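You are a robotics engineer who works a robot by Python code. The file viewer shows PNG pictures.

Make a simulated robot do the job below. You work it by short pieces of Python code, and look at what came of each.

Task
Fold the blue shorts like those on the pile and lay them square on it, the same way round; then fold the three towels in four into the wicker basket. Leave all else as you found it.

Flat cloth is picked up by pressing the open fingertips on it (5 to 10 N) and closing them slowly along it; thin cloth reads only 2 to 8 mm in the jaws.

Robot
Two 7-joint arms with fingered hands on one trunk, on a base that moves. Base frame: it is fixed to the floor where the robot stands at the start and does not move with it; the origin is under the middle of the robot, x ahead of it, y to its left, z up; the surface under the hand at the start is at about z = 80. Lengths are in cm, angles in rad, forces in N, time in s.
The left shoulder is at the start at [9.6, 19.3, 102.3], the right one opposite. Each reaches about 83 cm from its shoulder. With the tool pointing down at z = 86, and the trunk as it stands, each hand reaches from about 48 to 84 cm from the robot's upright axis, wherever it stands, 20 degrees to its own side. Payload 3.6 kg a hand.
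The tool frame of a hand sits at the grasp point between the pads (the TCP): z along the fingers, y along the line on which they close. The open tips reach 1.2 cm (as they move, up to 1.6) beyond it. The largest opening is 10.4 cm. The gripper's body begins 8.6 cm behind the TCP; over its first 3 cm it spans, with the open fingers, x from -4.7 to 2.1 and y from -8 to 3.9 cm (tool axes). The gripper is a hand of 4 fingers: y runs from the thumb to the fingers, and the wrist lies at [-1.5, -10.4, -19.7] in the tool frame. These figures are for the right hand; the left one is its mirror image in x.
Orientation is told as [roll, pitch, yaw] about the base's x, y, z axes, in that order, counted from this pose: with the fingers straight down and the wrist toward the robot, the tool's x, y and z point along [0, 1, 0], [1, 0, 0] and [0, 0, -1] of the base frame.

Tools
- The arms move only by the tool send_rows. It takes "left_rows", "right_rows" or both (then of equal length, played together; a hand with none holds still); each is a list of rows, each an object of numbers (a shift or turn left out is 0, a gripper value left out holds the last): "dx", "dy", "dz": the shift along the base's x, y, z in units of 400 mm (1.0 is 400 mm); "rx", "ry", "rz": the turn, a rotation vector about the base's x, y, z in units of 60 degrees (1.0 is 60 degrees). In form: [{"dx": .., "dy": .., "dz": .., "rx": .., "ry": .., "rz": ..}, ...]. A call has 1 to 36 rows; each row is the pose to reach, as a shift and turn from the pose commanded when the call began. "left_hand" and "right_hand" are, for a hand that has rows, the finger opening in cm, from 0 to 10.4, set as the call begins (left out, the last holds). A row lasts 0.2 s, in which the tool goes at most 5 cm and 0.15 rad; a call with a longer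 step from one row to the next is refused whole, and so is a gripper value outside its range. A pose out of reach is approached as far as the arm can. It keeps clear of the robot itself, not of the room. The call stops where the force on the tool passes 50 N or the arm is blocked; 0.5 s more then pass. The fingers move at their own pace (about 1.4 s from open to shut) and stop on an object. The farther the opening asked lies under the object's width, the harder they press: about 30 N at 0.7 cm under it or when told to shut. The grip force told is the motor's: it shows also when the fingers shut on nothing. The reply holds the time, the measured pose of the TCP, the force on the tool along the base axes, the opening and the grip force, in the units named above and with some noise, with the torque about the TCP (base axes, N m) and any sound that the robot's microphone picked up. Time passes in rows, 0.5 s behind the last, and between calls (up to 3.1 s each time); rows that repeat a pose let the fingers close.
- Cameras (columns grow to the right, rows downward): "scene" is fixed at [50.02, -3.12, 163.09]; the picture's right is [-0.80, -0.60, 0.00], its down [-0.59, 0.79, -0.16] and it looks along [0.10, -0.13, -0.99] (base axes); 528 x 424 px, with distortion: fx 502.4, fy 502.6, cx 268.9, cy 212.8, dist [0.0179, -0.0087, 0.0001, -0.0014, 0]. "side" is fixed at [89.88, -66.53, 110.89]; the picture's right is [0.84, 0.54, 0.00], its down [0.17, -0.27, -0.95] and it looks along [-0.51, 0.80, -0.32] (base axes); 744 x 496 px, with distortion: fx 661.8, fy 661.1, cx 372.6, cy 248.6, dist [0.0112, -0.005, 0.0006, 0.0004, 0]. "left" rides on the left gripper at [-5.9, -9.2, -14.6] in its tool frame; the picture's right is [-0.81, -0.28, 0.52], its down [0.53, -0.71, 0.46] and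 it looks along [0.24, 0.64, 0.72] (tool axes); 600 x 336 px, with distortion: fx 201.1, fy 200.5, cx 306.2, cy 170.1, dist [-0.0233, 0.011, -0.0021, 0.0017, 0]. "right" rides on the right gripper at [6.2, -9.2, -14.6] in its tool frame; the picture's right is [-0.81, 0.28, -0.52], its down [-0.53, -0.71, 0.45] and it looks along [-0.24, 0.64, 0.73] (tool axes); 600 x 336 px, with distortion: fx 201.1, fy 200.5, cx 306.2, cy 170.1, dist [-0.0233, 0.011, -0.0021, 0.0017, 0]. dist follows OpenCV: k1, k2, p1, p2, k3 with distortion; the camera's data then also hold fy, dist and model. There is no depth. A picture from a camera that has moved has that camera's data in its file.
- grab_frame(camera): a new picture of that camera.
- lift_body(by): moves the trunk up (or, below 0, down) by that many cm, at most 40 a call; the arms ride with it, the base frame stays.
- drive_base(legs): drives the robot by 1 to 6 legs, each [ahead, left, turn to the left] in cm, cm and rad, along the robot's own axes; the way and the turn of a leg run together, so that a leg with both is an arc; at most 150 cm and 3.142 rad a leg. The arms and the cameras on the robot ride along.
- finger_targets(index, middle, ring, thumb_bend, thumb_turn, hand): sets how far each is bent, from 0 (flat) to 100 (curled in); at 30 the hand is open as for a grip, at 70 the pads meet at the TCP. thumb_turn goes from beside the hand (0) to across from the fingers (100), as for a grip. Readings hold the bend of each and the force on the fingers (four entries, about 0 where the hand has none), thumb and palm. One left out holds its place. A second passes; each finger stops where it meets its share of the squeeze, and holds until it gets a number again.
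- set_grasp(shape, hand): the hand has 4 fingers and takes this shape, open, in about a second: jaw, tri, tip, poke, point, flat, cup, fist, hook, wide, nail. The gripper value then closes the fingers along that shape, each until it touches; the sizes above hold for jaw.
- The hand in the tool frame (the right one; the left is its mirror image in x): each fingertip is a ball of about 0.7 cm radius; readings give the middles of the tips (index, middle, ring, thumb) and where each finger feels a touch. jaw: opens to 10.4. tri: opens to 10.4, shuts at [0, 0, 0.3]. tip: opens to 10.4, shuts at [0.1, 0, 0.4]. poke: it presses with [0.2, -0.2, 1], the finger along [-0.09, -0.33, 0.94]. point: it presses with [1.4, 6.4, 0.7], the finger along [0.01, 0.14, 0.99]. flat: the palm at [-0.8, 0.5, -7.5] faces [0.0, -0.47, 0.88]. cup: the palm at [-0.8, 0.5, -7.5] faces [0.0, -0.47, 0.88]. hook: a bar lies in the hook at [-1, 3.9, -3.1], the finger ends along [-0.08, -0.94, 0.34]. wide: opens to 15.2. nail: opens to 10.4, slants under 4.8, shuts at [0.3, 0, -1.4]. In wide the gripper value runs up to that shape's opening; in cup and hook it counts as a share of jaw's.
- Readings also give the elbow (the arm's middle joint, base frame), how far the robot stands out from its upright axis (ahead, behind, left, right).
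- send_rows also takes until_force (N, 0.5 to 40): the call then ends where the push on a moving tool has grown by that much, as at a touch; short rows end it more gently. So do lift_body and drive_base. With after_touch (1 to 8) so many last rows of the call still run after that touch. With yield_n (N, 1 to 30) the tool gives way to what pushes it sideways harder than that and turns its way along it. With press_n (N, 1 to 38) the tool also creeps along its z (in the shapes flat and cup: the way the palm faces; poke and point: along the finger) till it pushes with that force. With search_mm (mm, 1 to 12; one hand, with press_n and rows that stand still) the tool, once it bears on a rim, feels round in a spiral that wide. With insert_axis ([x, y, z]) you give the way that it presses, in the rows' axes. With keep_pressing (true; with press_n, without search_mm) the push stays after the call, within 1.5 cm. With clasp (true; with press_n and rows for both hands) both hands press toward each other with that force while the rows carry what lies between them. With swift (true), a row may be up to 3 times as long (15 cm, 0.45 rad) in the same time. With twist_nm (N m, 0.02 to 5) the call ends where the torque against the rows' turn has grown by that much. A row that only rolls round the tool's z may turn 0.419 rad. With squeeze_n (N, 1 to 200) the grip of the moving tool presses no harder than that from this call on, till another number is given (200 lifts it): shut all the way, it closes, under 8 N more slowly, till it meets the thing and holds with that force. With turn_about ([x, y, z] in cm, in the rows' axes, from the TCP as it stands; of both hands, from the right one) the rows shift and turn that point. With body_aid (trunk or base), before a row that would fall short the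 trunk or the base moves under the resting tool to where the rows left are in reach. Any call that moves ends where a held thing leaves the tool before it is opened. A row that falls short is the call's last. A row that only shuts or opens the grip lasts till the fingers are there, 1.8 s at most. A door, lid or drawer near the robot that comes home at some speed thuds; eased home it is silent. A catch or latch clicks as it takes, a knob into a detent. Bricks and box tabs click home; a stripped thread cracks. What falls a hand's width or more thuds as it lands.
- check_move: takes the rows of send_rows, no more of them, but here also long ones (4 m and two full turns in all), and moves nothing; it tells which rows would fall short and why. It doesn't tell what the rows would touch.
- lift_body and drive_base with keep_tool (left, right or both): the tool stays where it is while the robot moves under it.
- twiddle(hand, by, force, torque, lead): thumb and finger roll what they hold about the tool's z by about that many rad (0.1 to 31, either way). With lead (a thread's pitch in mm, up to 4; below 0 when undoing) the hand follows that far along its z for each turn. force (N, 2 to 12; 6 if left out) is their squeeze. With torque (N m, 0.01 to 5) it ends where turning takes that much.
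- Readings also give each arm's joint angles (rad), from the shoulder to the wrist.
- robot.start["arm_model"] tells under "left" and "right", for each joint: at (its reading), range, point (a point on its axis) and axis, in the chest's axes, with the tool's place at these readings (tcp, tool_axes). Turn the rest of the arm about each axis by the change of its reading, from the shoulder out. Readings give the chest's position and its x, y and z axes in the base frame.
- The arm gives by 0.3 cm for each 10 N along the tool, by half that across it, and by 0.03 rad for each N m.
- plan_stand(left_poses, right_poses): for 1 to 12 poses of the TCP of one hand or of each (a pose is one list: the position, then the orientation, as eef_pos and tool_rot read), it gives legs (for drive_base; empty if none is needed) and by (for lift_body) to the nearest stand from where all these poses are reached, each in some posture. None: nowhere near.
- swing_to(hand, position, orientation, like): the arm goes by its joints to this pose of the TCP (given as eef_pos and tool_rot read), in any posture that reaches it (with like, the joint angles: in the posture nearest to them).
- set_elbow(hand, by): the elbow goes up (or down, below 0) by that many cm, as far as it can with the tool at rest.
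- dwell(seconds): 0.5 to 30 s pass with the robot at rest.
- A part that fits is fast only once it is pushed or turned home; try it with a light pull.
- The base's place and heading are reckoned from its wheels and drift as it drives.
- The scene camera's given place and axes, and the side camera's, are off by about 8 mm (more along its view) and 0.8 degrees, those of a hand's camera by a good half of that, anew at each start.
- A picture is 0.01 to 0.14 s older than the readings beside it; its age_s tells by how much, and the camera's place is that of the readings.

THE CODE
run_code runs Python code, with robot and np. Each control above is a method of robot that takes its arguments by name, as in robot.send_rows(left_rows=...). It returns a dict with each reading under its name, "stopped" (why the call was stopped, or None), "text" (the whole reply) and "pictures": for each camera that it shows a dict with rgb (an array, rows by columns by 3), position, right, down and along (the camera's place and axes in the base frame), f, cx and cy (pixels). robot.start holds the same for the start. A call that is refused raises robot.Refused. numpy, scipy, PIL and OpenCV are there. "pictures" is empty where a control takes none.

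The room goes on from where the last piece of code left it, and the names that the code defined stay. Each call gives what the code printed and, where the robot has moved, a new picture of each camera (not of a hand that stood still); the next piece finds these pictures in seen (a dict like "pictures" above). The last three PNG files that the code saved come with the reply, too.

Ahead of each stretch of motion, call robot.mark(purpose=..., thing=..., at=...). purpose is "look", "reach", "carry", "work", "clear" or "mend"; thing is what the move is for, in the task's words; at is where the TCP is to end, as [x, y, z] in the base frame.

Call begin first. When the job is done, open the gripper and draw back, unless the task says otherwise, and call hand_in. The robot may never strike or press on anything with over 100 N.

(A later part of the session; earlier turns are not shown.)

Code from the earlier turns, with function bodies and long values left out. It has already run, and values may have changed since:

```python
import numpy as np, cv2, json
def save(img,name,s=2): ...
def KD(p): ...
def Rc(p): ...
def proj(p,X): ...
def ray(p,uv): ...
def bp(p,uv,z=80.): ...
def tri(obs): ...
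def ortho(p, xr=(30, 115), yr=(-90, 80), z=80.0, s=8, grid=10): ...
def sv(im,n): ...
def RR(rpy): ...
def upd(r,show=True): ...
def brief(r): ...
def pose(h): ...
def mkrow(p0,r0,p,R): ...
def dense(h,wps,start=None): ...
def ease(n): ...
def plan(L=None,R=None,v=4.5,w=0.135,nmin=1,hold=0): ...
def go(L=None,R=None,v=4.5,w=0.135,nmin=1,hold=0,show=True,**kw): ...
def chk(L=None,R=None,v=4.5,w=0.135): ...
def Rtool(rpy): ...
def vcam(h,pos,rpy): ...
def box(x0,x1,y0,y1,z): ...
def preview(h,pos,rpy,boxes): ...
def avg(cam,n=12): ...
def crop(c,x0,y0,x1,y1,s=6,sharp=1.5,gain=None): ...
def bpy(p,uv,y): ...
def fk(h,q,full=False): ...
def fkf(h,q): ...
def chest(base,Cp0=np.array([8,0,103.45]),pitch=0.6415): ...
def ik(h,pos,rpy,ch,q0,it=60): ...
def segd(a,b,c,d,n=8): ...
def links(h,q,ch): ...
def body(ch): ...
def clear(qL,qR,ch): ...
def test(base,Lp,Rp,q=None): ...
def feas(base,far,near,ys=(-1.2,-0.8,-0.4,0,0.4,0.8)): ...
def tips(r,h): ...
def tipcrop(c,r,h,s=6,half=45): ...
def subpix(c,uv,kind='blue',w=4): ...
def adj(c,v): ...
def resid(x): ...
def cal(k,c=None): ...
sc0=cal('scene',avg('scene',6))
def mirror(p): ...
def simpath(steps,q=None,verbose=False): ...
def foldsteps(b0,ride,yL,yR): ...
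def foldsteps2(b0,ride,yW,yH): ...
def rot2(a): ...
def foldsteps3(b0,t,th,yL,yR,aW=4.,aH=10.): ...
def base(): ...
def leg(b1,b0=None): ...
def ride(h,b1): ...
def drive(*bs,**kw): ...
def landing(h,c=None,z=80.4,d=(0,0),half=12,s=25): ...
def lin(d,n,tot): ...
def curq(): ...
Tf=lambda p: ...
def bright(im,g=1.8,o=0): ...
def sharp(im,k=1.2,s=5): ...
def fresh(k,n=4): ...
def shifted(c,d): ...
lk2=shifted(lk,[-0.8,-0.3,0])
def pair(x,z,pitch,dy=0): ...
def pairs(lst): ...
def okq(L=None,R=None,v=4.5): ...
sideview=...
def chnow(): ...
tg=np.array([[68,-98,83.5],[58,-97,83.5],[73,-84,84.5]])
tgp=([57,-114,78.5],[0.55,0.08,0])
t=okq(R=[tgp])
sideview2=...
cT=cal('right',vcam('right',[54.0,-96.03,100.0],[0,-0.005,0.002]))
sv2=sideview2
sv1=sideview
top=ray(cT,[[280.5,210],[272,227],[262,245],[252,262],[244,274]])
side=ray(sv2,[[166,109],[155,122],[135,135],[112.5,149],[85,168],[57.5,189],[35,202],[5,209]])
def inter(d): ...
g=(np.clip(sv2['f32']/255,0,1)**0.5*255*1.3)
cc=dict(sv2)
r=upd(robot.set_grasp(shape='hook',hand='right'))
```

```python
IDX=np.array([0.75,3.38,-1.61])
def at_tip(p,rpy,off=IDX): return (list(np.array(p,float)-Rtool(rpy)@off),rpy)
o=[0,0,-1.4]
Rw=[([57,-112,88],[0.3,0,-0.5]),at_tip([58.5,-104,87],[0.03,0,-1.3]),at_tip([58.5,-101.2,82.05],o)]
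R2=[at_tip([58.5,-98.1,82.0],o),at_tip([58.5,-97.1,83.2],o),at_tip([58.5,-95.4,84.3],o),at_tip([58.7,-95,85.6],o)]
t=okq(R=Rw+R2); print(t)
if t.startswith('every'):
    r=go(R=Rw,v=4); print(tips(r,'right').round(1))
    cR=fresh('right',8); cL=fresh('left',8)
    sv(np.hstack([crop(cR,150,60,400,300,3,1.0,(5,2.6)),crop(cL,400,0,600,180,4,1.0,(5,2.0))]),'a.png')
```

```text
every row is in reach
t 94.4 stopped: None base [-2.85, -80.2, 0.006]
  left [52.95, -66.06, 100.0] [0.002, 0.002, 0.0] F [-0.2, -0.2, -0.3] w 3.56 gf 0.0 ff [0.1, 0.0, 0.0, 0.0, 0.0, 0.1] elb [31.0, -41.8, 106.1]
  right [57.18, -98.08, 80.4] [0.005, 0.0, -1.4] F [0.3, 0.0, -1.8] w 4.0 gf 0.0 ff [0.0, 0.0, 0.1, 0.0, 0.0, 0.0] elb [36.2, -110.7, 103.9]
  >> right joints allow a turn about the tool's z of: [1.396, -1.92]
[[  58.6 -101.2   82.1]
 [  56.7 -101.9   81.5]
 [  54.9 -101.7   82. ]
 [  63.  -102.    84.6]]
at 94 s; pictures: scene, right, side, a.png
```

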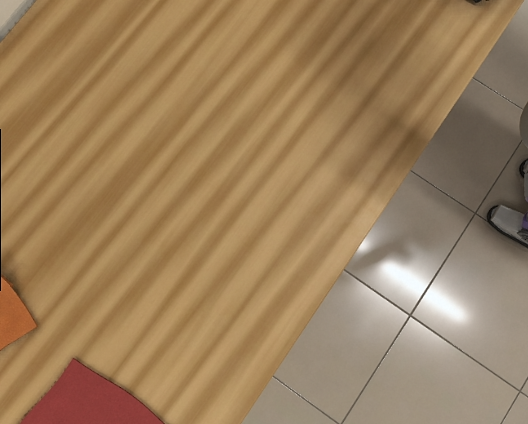

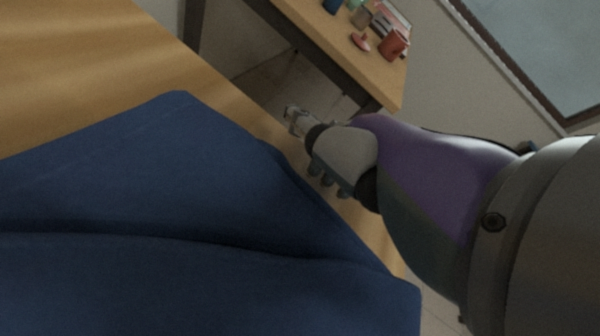

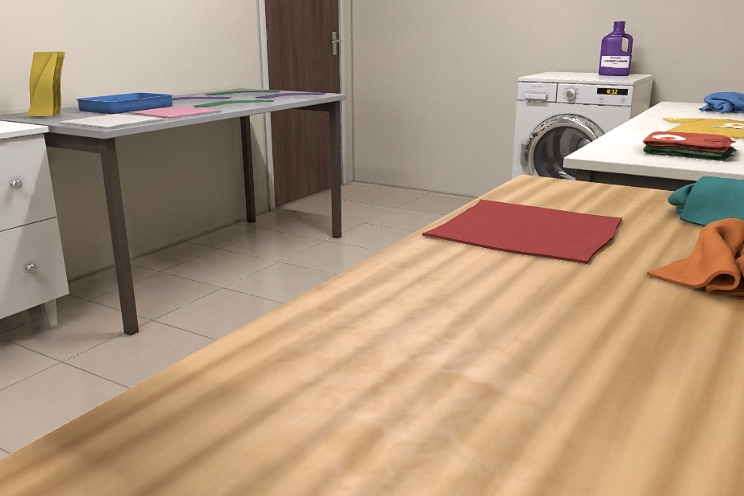

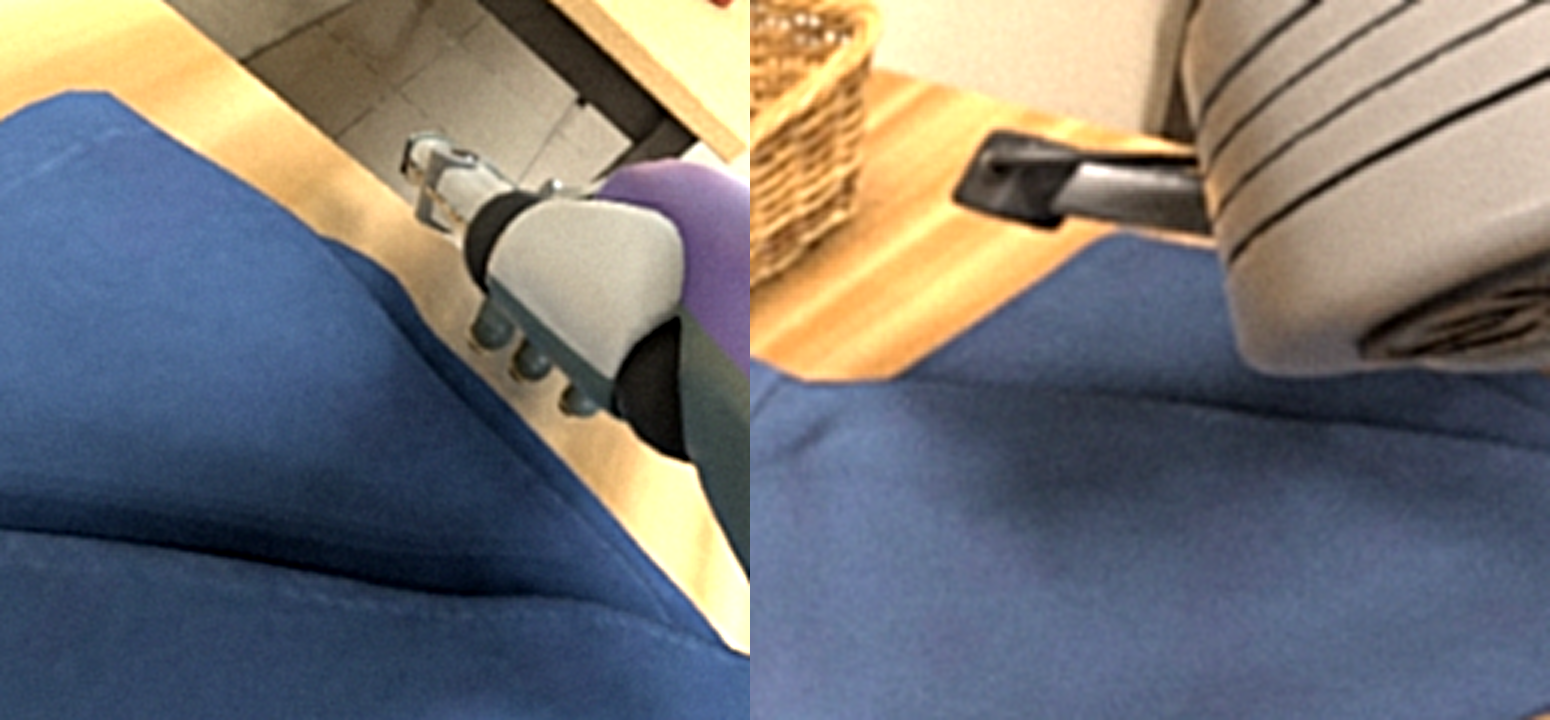

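```python
R2=[at_tip([58.5,-99.5,81.75],o),at_tip([58.5,-98.0,81.8],o),at_tip([58.5,-97.0,83.1],o),at_tip([58.5,-95.4,84.2],o),at_tip([58.7,-95,85.5],o)]
r=go(R=R2,v=1.0); print(tips(r,'right').round(1))
cR=fresh('right',8); cL=fresh('left',8)
sv(np.hstack([crop(cR,150,60,400,300,3,1.0,(5,2.6)),crop(cL,400,0,600,180,4,1.0,(5,2.0))]),'a.png')
```

```text
t 97.3 stopped: None base [-2.84, -80.2, 0.006]
  left [52.96, -66.02, 99.98] [0.002, 0.002, 0.0] F [-0.1, -0.2, 0.0] w 3.56 gf 0.1 ff [0.1, 0.1, 0.1, 0.2, 0.0, 0.1] elb [31.0, -41.8, 106.1]
  right [57.36, -91.77, 83.98] [-0.002, 0.002, -1.4] F [0.1, 0.4, -2.5] w 3.92 gf 0.2 ff [0.0, 0.0, 0.0, 0.1, 0.0, 0.0] elb [36.8, -103.9, 110.4]
  >> right joints allow a turn about the tool's z of: [1.047, -2.094]
[[ 58.7 -94.7  85.7]
 [ 56.9 -95.6  85.1]
 [ 55.1 -95.4  85.6]
 [ 63.2 -95.7  88.1]]
at 98 s; pictures: scene, right, side, a.png
```

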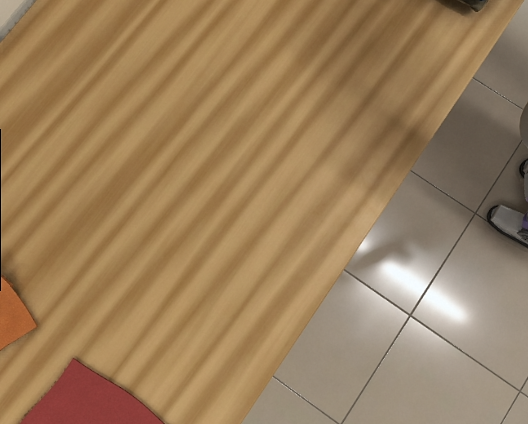

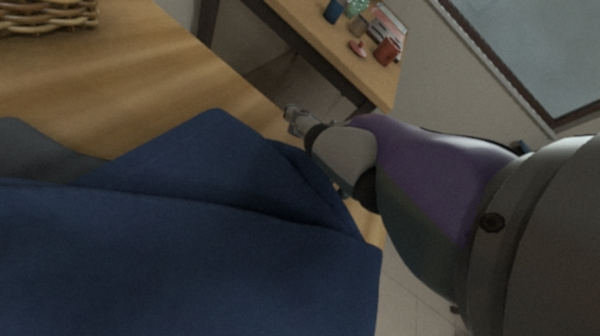

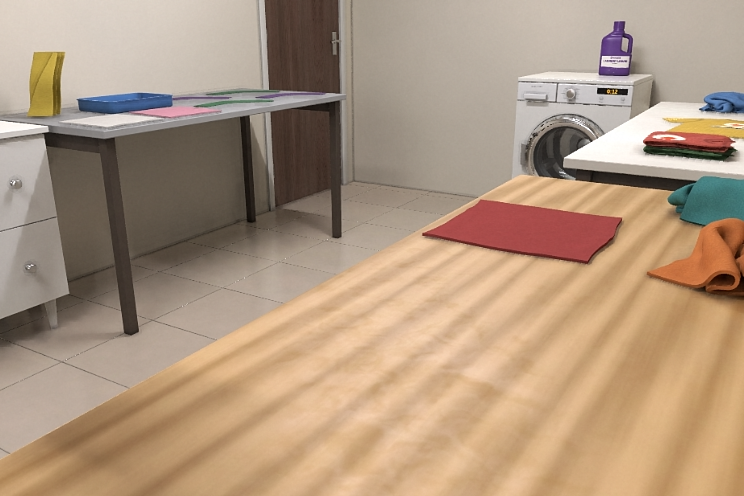

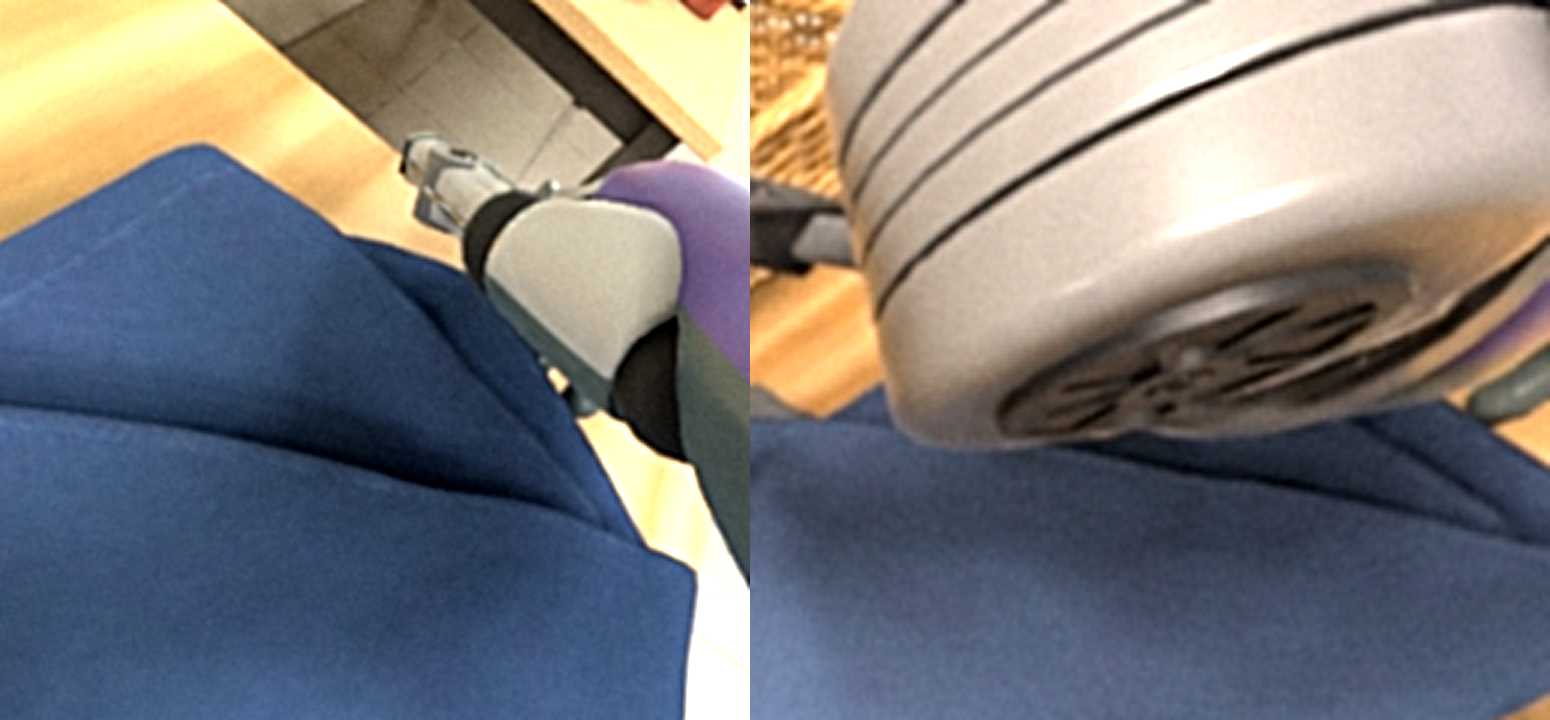

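```python
sc=fresh('scene',8)
sv(np.vstack([crop(sc0,430,0,528,36,10,1.0,(0,1.8)),crop(sc,430,0,528,36,10,1.0,(0,1.8))]),'a.png')
sv(np.hstack([bright(ortho(cR,(42,84),(-104,-58),84,14,5),1.9),bright(ortho(cL,(42,84),(-104,-58),85,14,5),1.5)]),'b.png')
sv(crop(cL,280,0,600,300,3,1.0,(5,2.0)),'c.png')
```

```text
at 98 s; pictures: a.png, b.png, c.png
```

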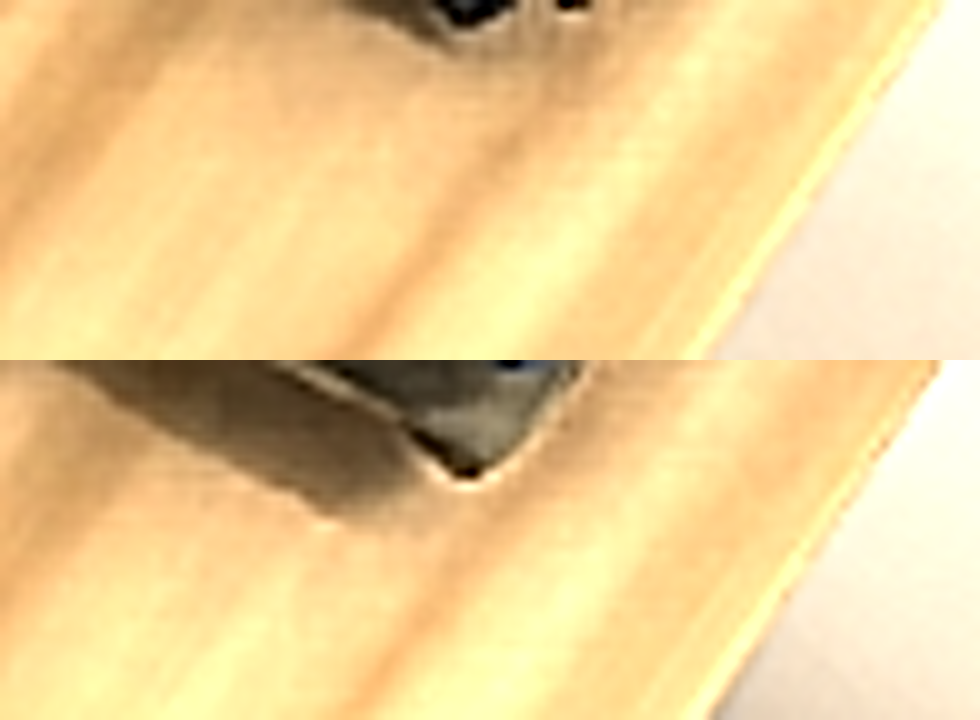

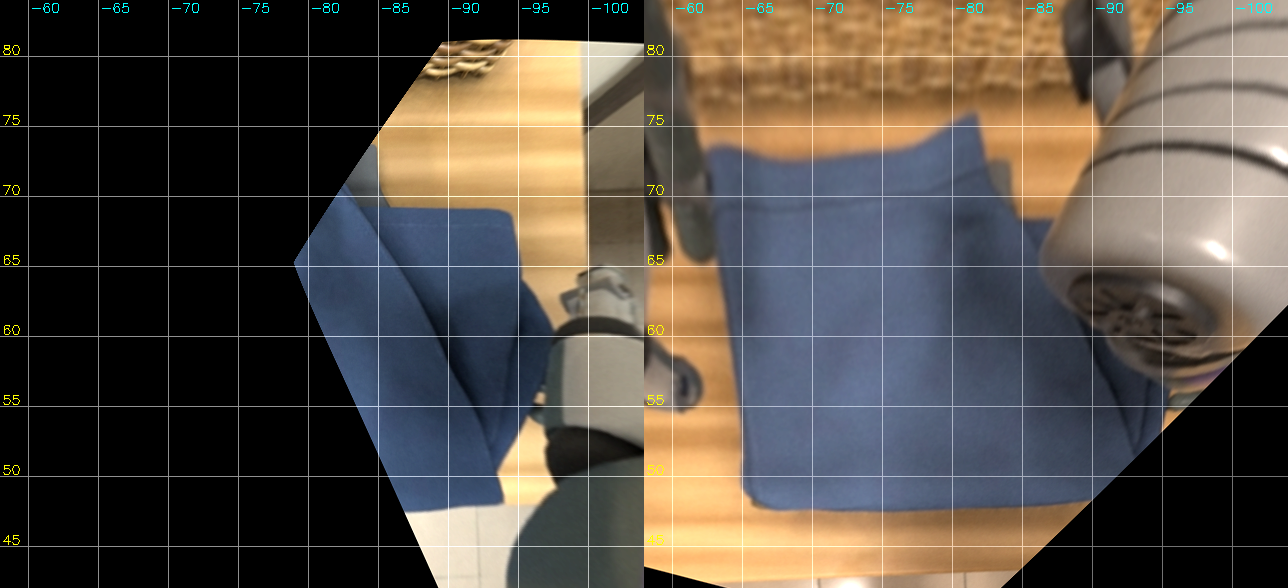

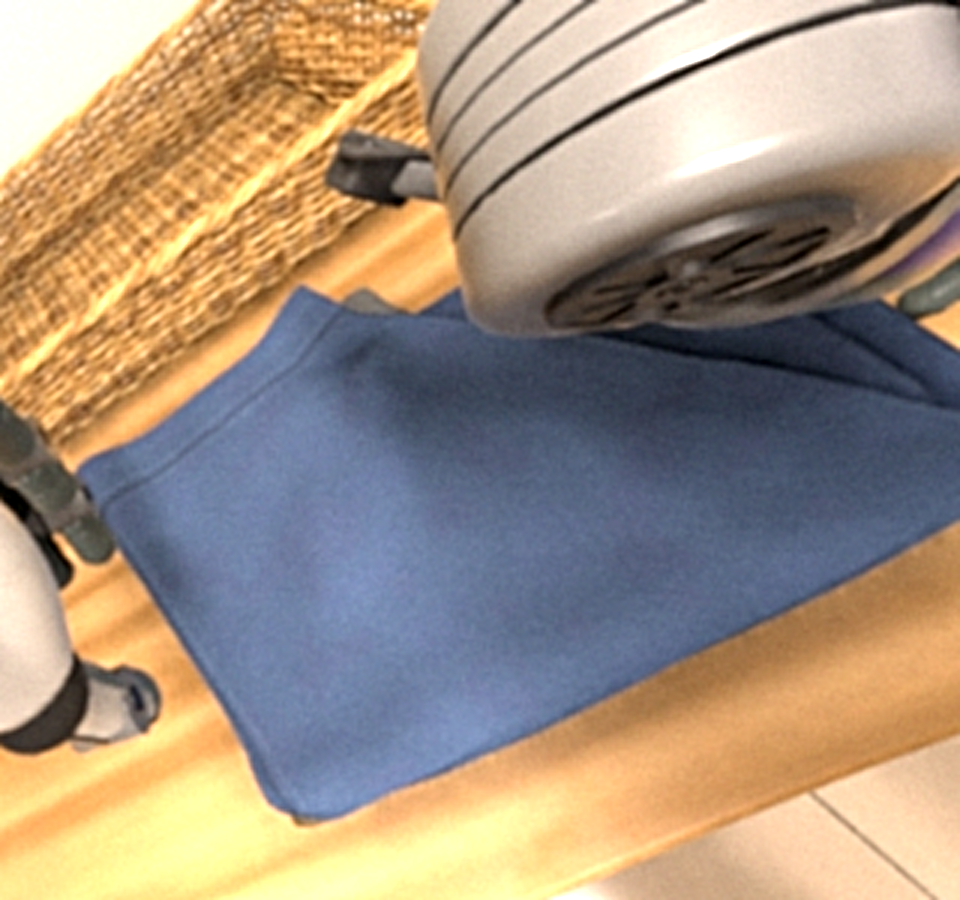

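```python
R3=[at_tip([62,-93.3,85.4],[0,0,-1.35]),at_tip([66,-93.4,85.1],[0,0,-1.25]),at_tip([69.5,-96,84.9],[0,0,-1.15]),at_tip([71,-100,84.9],[0,0,-1.1]),at_tip([68,-105,89],[0,0,-0.9])]
t=okq(R=R3); print(t)
if t.startswith('every'):
    robot.mark(purpose='mend',thing='unroll the hem corner of the blue shorts',at=R3[-2][0])
    r=go(R=R3,v=1.5); print(tips(r,'right').round(1))
    cR=fresh('right',8); cL=fresh('left',8)
    sv(np.hstack([bright(ortho(cR,(42,84),(-104,-58),84,14,5),1.9),bright(ortho(cL,(42,84),(-104,-58),84,14,5),1.5)]),'b.png')
    sv(crop(cR,0,60,340,336,4,1.0,(5,2.6)),'a.png')
```

```text
every row is in reach
t 102.6 stopped: None base [-2.85, -80.2, 0.006]
  left [52.96, -66.03, 99.99] [0.002, 0.002, 0.0] F [-0.2, -0.1, -0.2] w 3.56 gf 0.2 ff [0.1, 0.0, 0.0, 0.1, 0.0, 0.1] elb [31.0, -41.8, 106.1]
  right [65.33, -102.81, 87.34] [0.003, 0.004, -0.895] F [-0.1, -0.2, -1.4] w 4.0 gf 0.0 ff [0.0, 0.1, 0.1, 0.1, 0.0, 0.0] elb [34.1, -112.1, 111.3]
  >> right joints allow a turn about the tool's z of: [0.873, -1.222]
[[  68.  -104.8   88.9]
 [  66.7 -106.4   88.4]
 [  65.1 -107.1   88.9]
 [  72.3 -103.5   91.5]]
at 103 s; pictures: scene, right, side, b.png, a.png
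```

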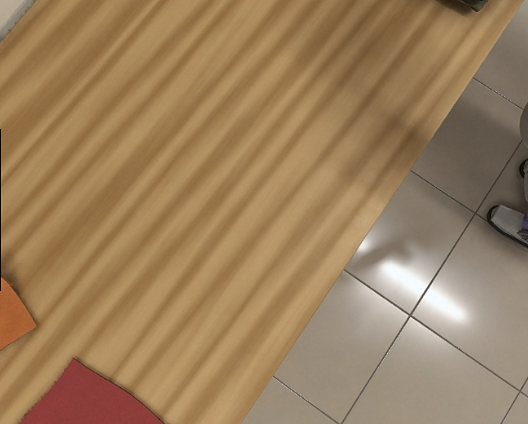

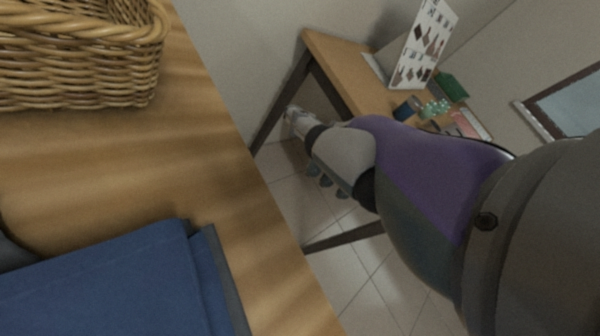

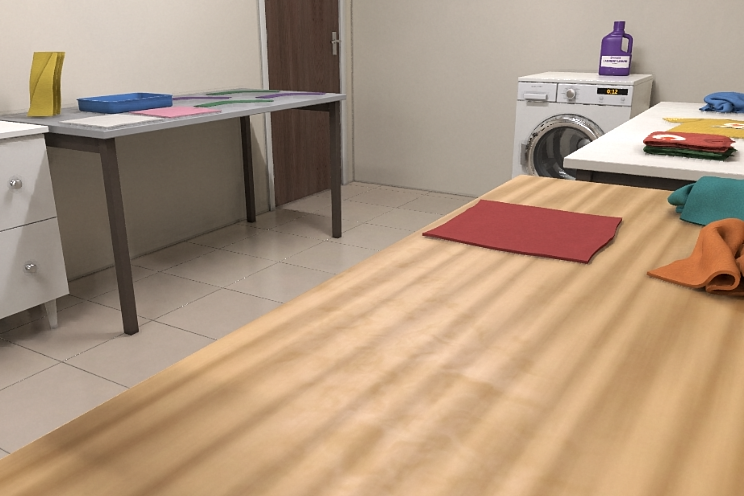

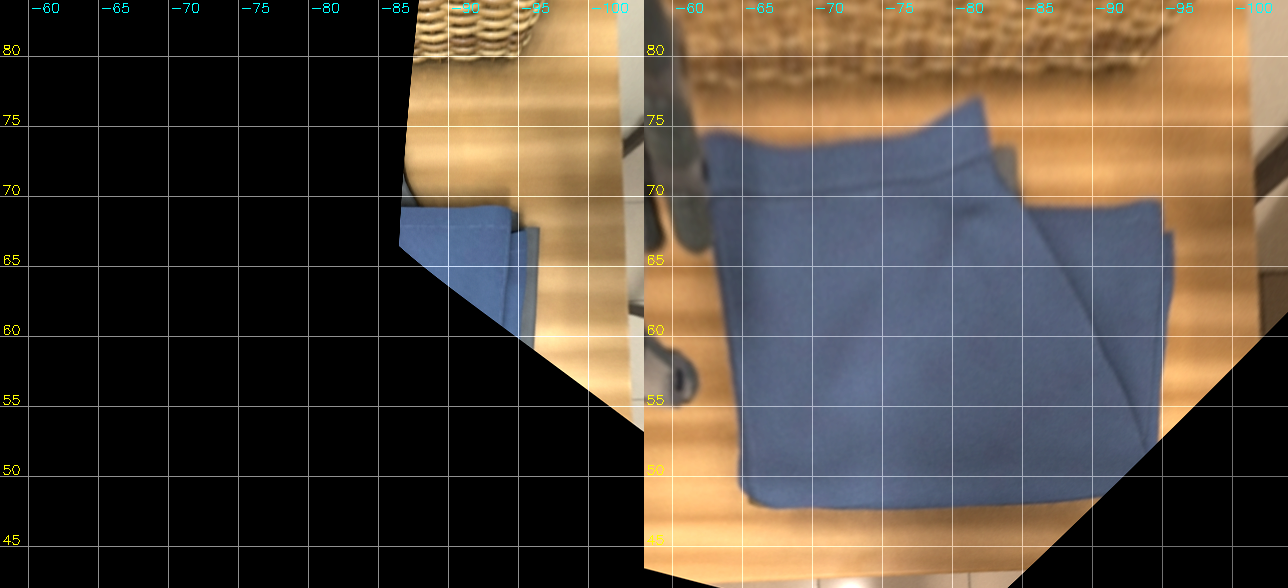

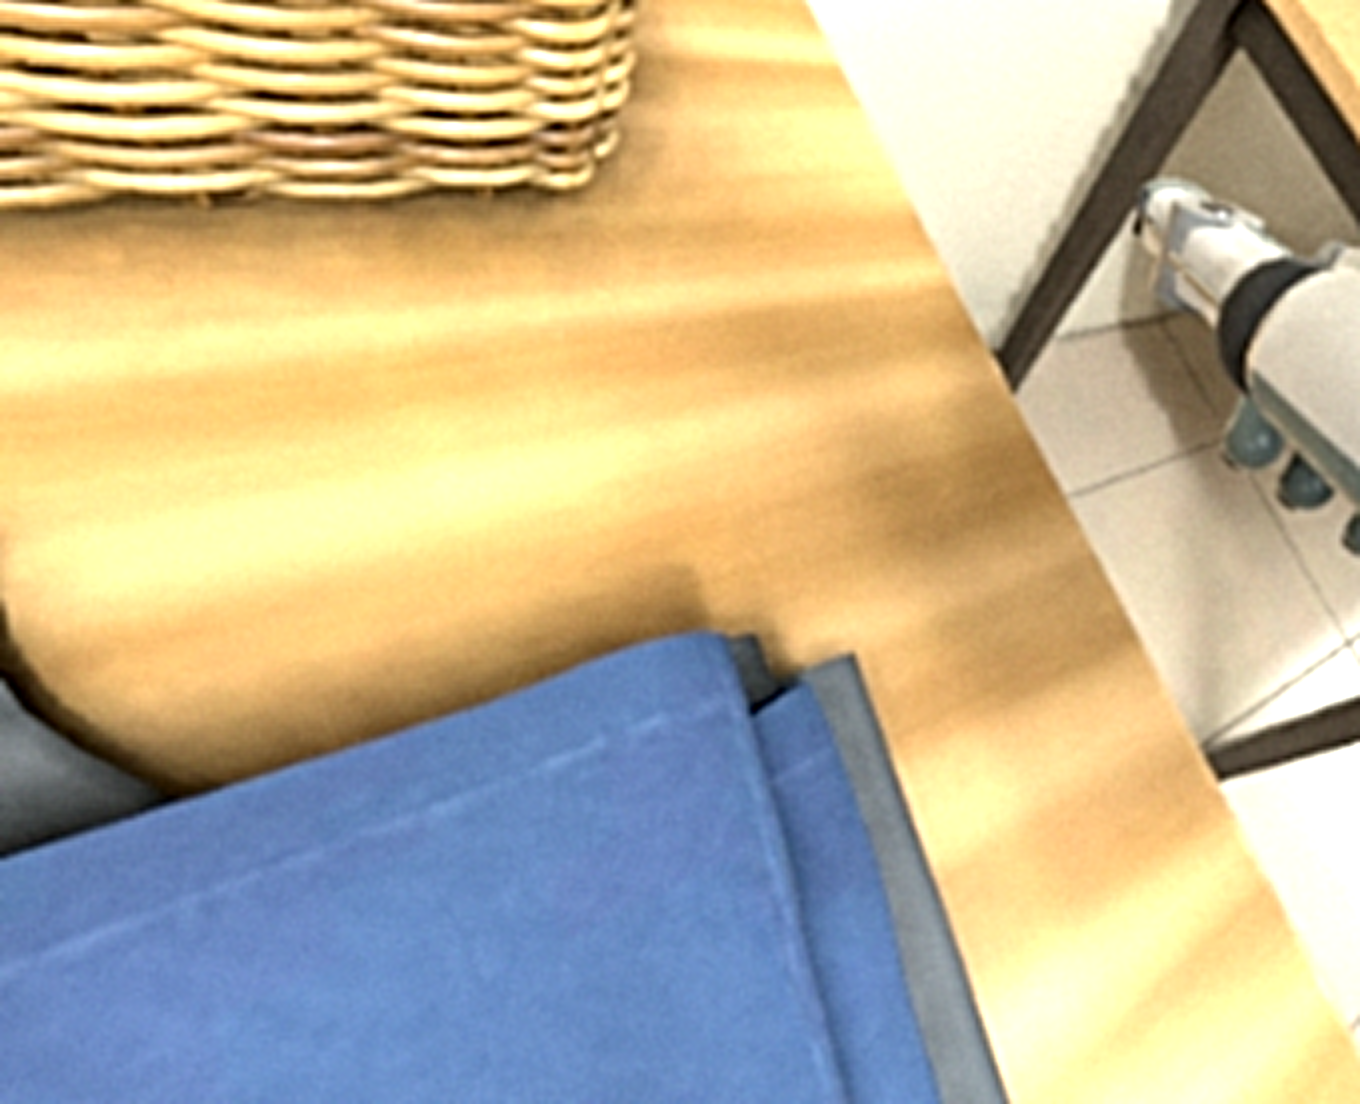

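```python
sc=fresh('scene',6)
print('olive corner then/now',bp(sc,[[486.7,0.7],[476.2,11.2]],82).round(1))
upd(robot.set_grasp(shape='jaw',hand='right'),False)
oL=[-0.35,0,0.145]; IL=np.array([-0.63,5.79,0.26])
Lw=[at_tip([65,-58.5,90],[-0.25,0,0.1],IL),at_tip([67.2,-60.8,82.25],oL,IL)]
Rw=[([58,-101,97],[0,0,-0.15])]
t=okq(L=Lw+[at_tip([66.8,-65.8,82.25],oL,IL)],R=Rw); print(t)
if t.startswith('every'):
    robot.mark(purpose='mend',thing='slide the olive shorts back square on the pile',at=Lw[-1][0])
    r=go(L=Lw,R=Rw,v=4,left_hand=10.4); print(tips(r,'left').round(1))
    cR=fresh('right',8); cL=fresh('left',8)
    sv(crop(cL,260,0,600,336,3,1.0,(5,2.2)),'a.png')
```

```text
olive corner then/now [[ 48.7 -68.4  82. ]
 [ 49.1 -65.6  82. ]]
every row is in reach
t 105.6 stopped: None base [-2.84, -80.2, 0.006]
  left [61.44, -60.97, 82.26] [-0.347, -0.002, 0.147] F [-0.3, -0.1, 0.2] w 9.79 gf 0.1 ff [0.0, 0.0, 0.1, 0.0, 0.0, 0.1] elb [26.6, -37.8, 95.8]
  right [58.0, -101.01, 97.0] [-0.002, -0.007, -0.152] F [-0.4, -0.4, -0.4] w 9.65 gf 0.1 ff [0.1, 0.0, 0.1, 0.0, 0.0, 0.0] elb [27.5, -121.3, 111.6]
  >> left joints allow a turn about the tool's z of: [1.92, -2.094] | right joints allow a turn about the tool's z of: [1.92, -0.698]
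[[ 67.3 -60.8  82.2]
 [ 67.1 -59.2  81.5]
 [ 67.  -57.5  81.3]
 [ 55.6 -61.9  82.1]]
at 106 s; pictures: scene, right, left, side, a.png
```

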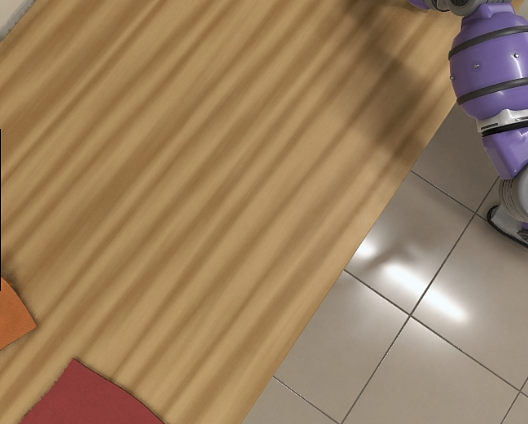

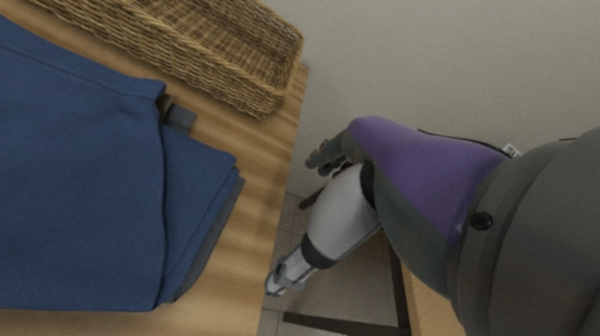

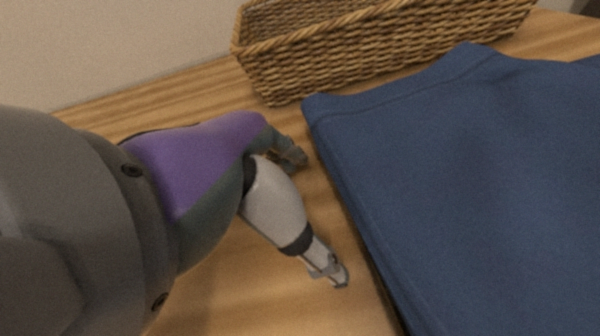

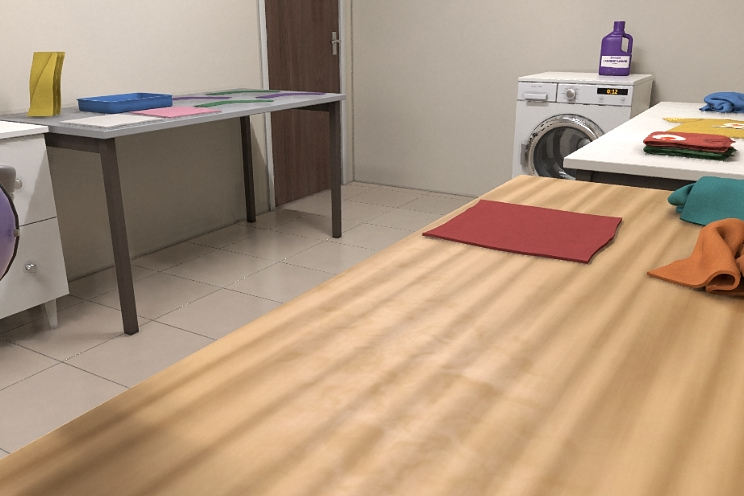

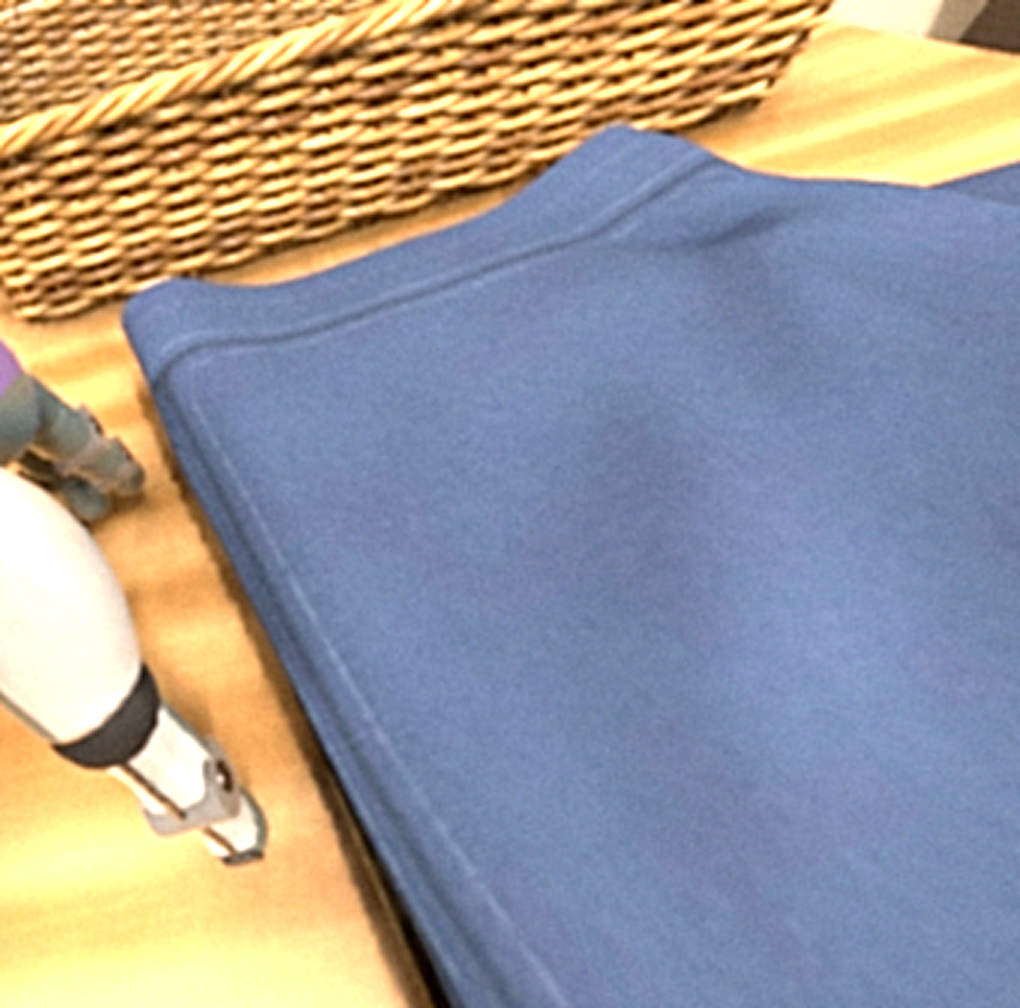

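```python
before=cR
r=go(L=[at_tip([66.8,-65.4,82.25],oL,IL)],v=0.9); print(tips(r,'left').round(1))
cR=fresh('right',8); cL=fresh('left',8)
sv(np.hstack([bright(ortho(before,(44,80),(-102,-74),83,22,5),1.9),bright(ortho(cR,(44,80),(-102,-74),83,22,5),1.9)]),'a.png')
```

```text
t 110.2 stopped: None base [-2.85, -80.2, 0.006]
  left [60.93, -65.37, 82.24] [-0.346, -0.002, 0.147] F [-0.8, 3.0, -0.8] w 9.68 gf 0.1 ff [1.0, 0.0, 0.0, 0.1, 1.9, 0.0] elb [28.4, -39.7, 95.2]
  right [58.01, -100.98, 97.01] [-0.002, -0.007, -0.154] F [-0.8, 0.1, -0.3] w 9.65 gf 0.1 ff [0.0, 0.1, 0.1, 0.1, 0.0, 0.0] elb [27.5, -121.3, 111.6]
  >> left joints allow a turn about the tool's z of: [2.094, -2.269]
[[ 66.9 -65.1  82.2]
 [ 66.6 -63.6  81.5]
 [ 66.5 -61.9  81.3]
 [ 55.1 -66.3  82.1]]
at 111 s; pictures: scene, left, side, a.png
```

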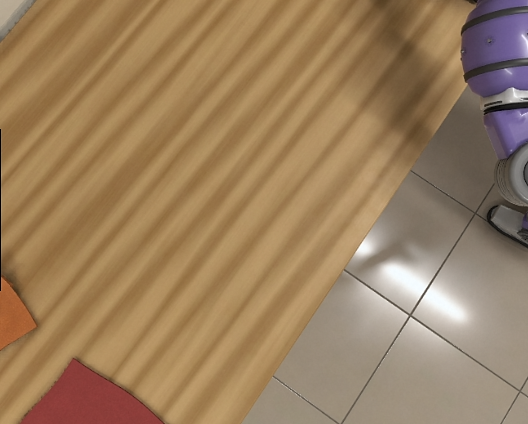

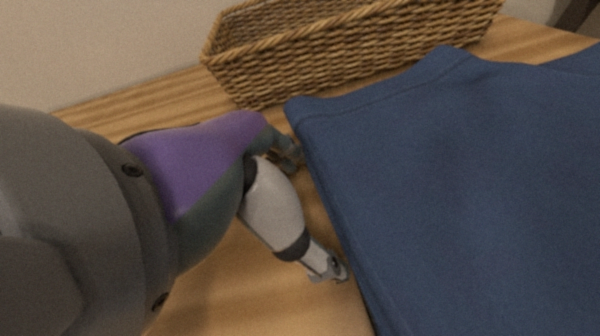

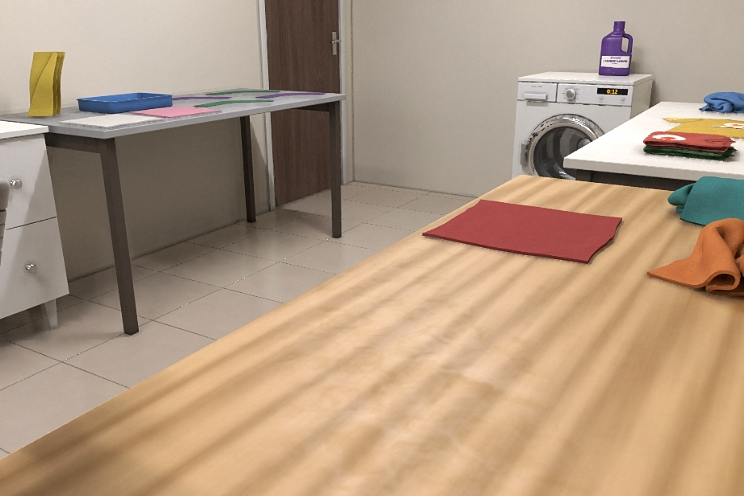

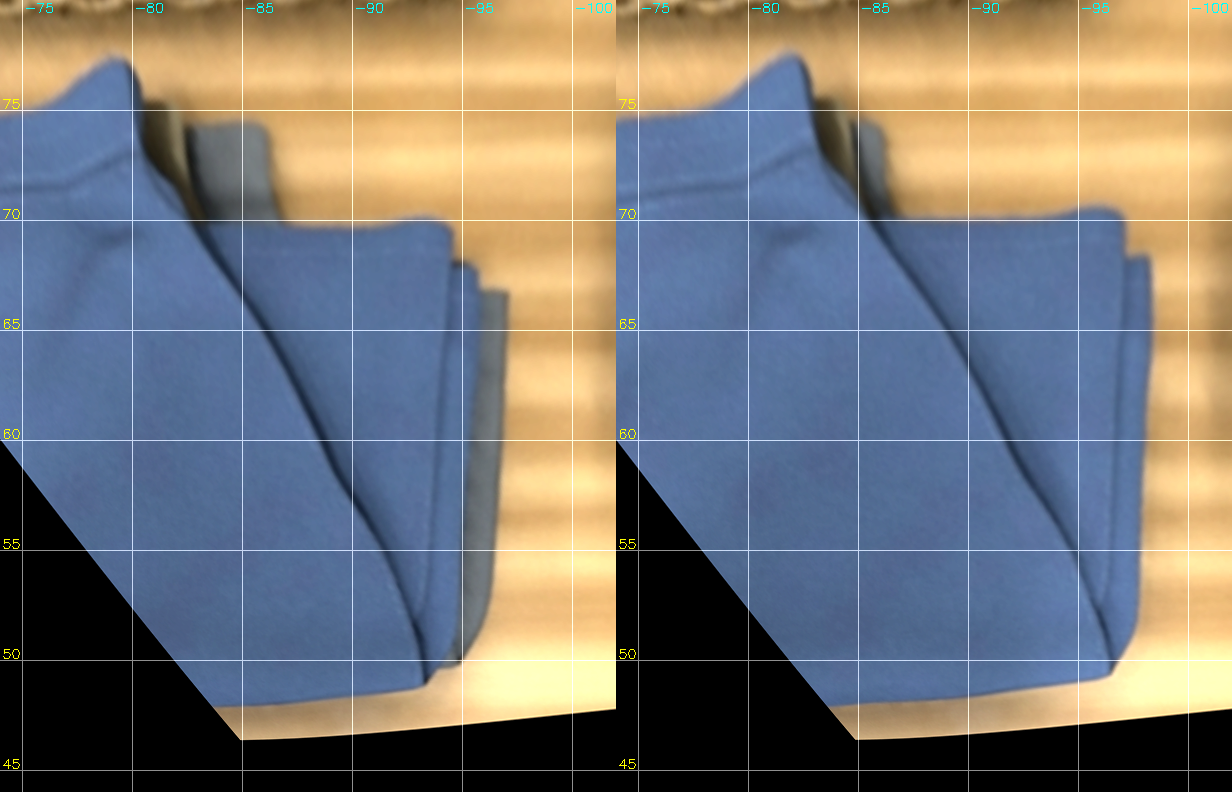

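```python
robot.mark(purpose='clear',thing='the pile of shorts',at=[54,-66,98])
r=go(L=[([60.5,-62,85],[-0.3,0,0.12]),([57,-62.5,93],[-0.1,0,0.05]),([53.5,-67,98],[0,0,0])],R=[([53.5,-93,98],[0,0,0])],v=4,left_hand=5,right_hand=5)
cR=fresh('right',8); cL=fresh('left',8); pileR,pileL=cR,cL
sv(np.hstack([bright(ortho(cR,(42,84),(-104,-58),84.5,14,5),1.7),bright(ortho(cL,(42,84),(-104,-58),84.5,14,5),1.5)]),'a.png')
robot.mark(purpose='reach',thing='the red towel',at=[56,21,98])
r=drive([0,34,0])
cR=fresh('right',8); cL=fresh('left',8); sc=fresh('scene',4); sd=fresh('side',4)
sv(np.hstack([bright(ortho(cR,(38,110),(10,80),80.4,10,5),1.5),bright(ortho(cL,(38,110),(10,80),80.4,10,5),1.3)]),'b.png')
```

```text
t 113.1 stopped: None base [-2.85, -80.2, 0.006]
  left [53.51, -67.12, 98.07] [-0.01, 0.005, -0.002] F [-0.4, -0.1, -0.3] w 4.97 gf 0.0 ff [0.1, 0.1, 0.1, 0.0, 0.0, 0.0] elb [31.5, -42.2, 105.0]
  right [53.5, -92.96, 97.97] [0.004, 0.003, 0.002] F [-0.4, -0.5, -0.2] w 5.08 gf 0.1 ff [0.0, 0.0, 0.1, 0.1, 0.1, 0.0] elb [29.2, -119.3, 112.1]
  >> left joints allow a turn about the tool's z of: [2.269, -2.269] | right joints allow a turn about the tool's z of: [2.094, -0.698]
t 123.1 stopped: None base [-0.2, 34.98, 0.025]
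  left [55.96, 49.51, 98.07] [-0.012, 0.007, 0.019] F [-0.4, 0.1, 0.0] w 4.97 gf 0.1 ff [0.0, 0.1, 0.1, 0.0, 0.1, 0.0] elb [33.5, 73.9, 105.0]
  right [56.48, 23.67, 97.99] [0.003, 0.004, 0.021] F [-0.8, -0.1, 0.0] w 5.08 gf 0.2 ff [0.0, 0.0, 0.0, 0.0, 0.0, 0.0] elb [32.71, -3.2, 112.1]
at 123 s; pictures: scene, right, left, side, a.png, b.png
```

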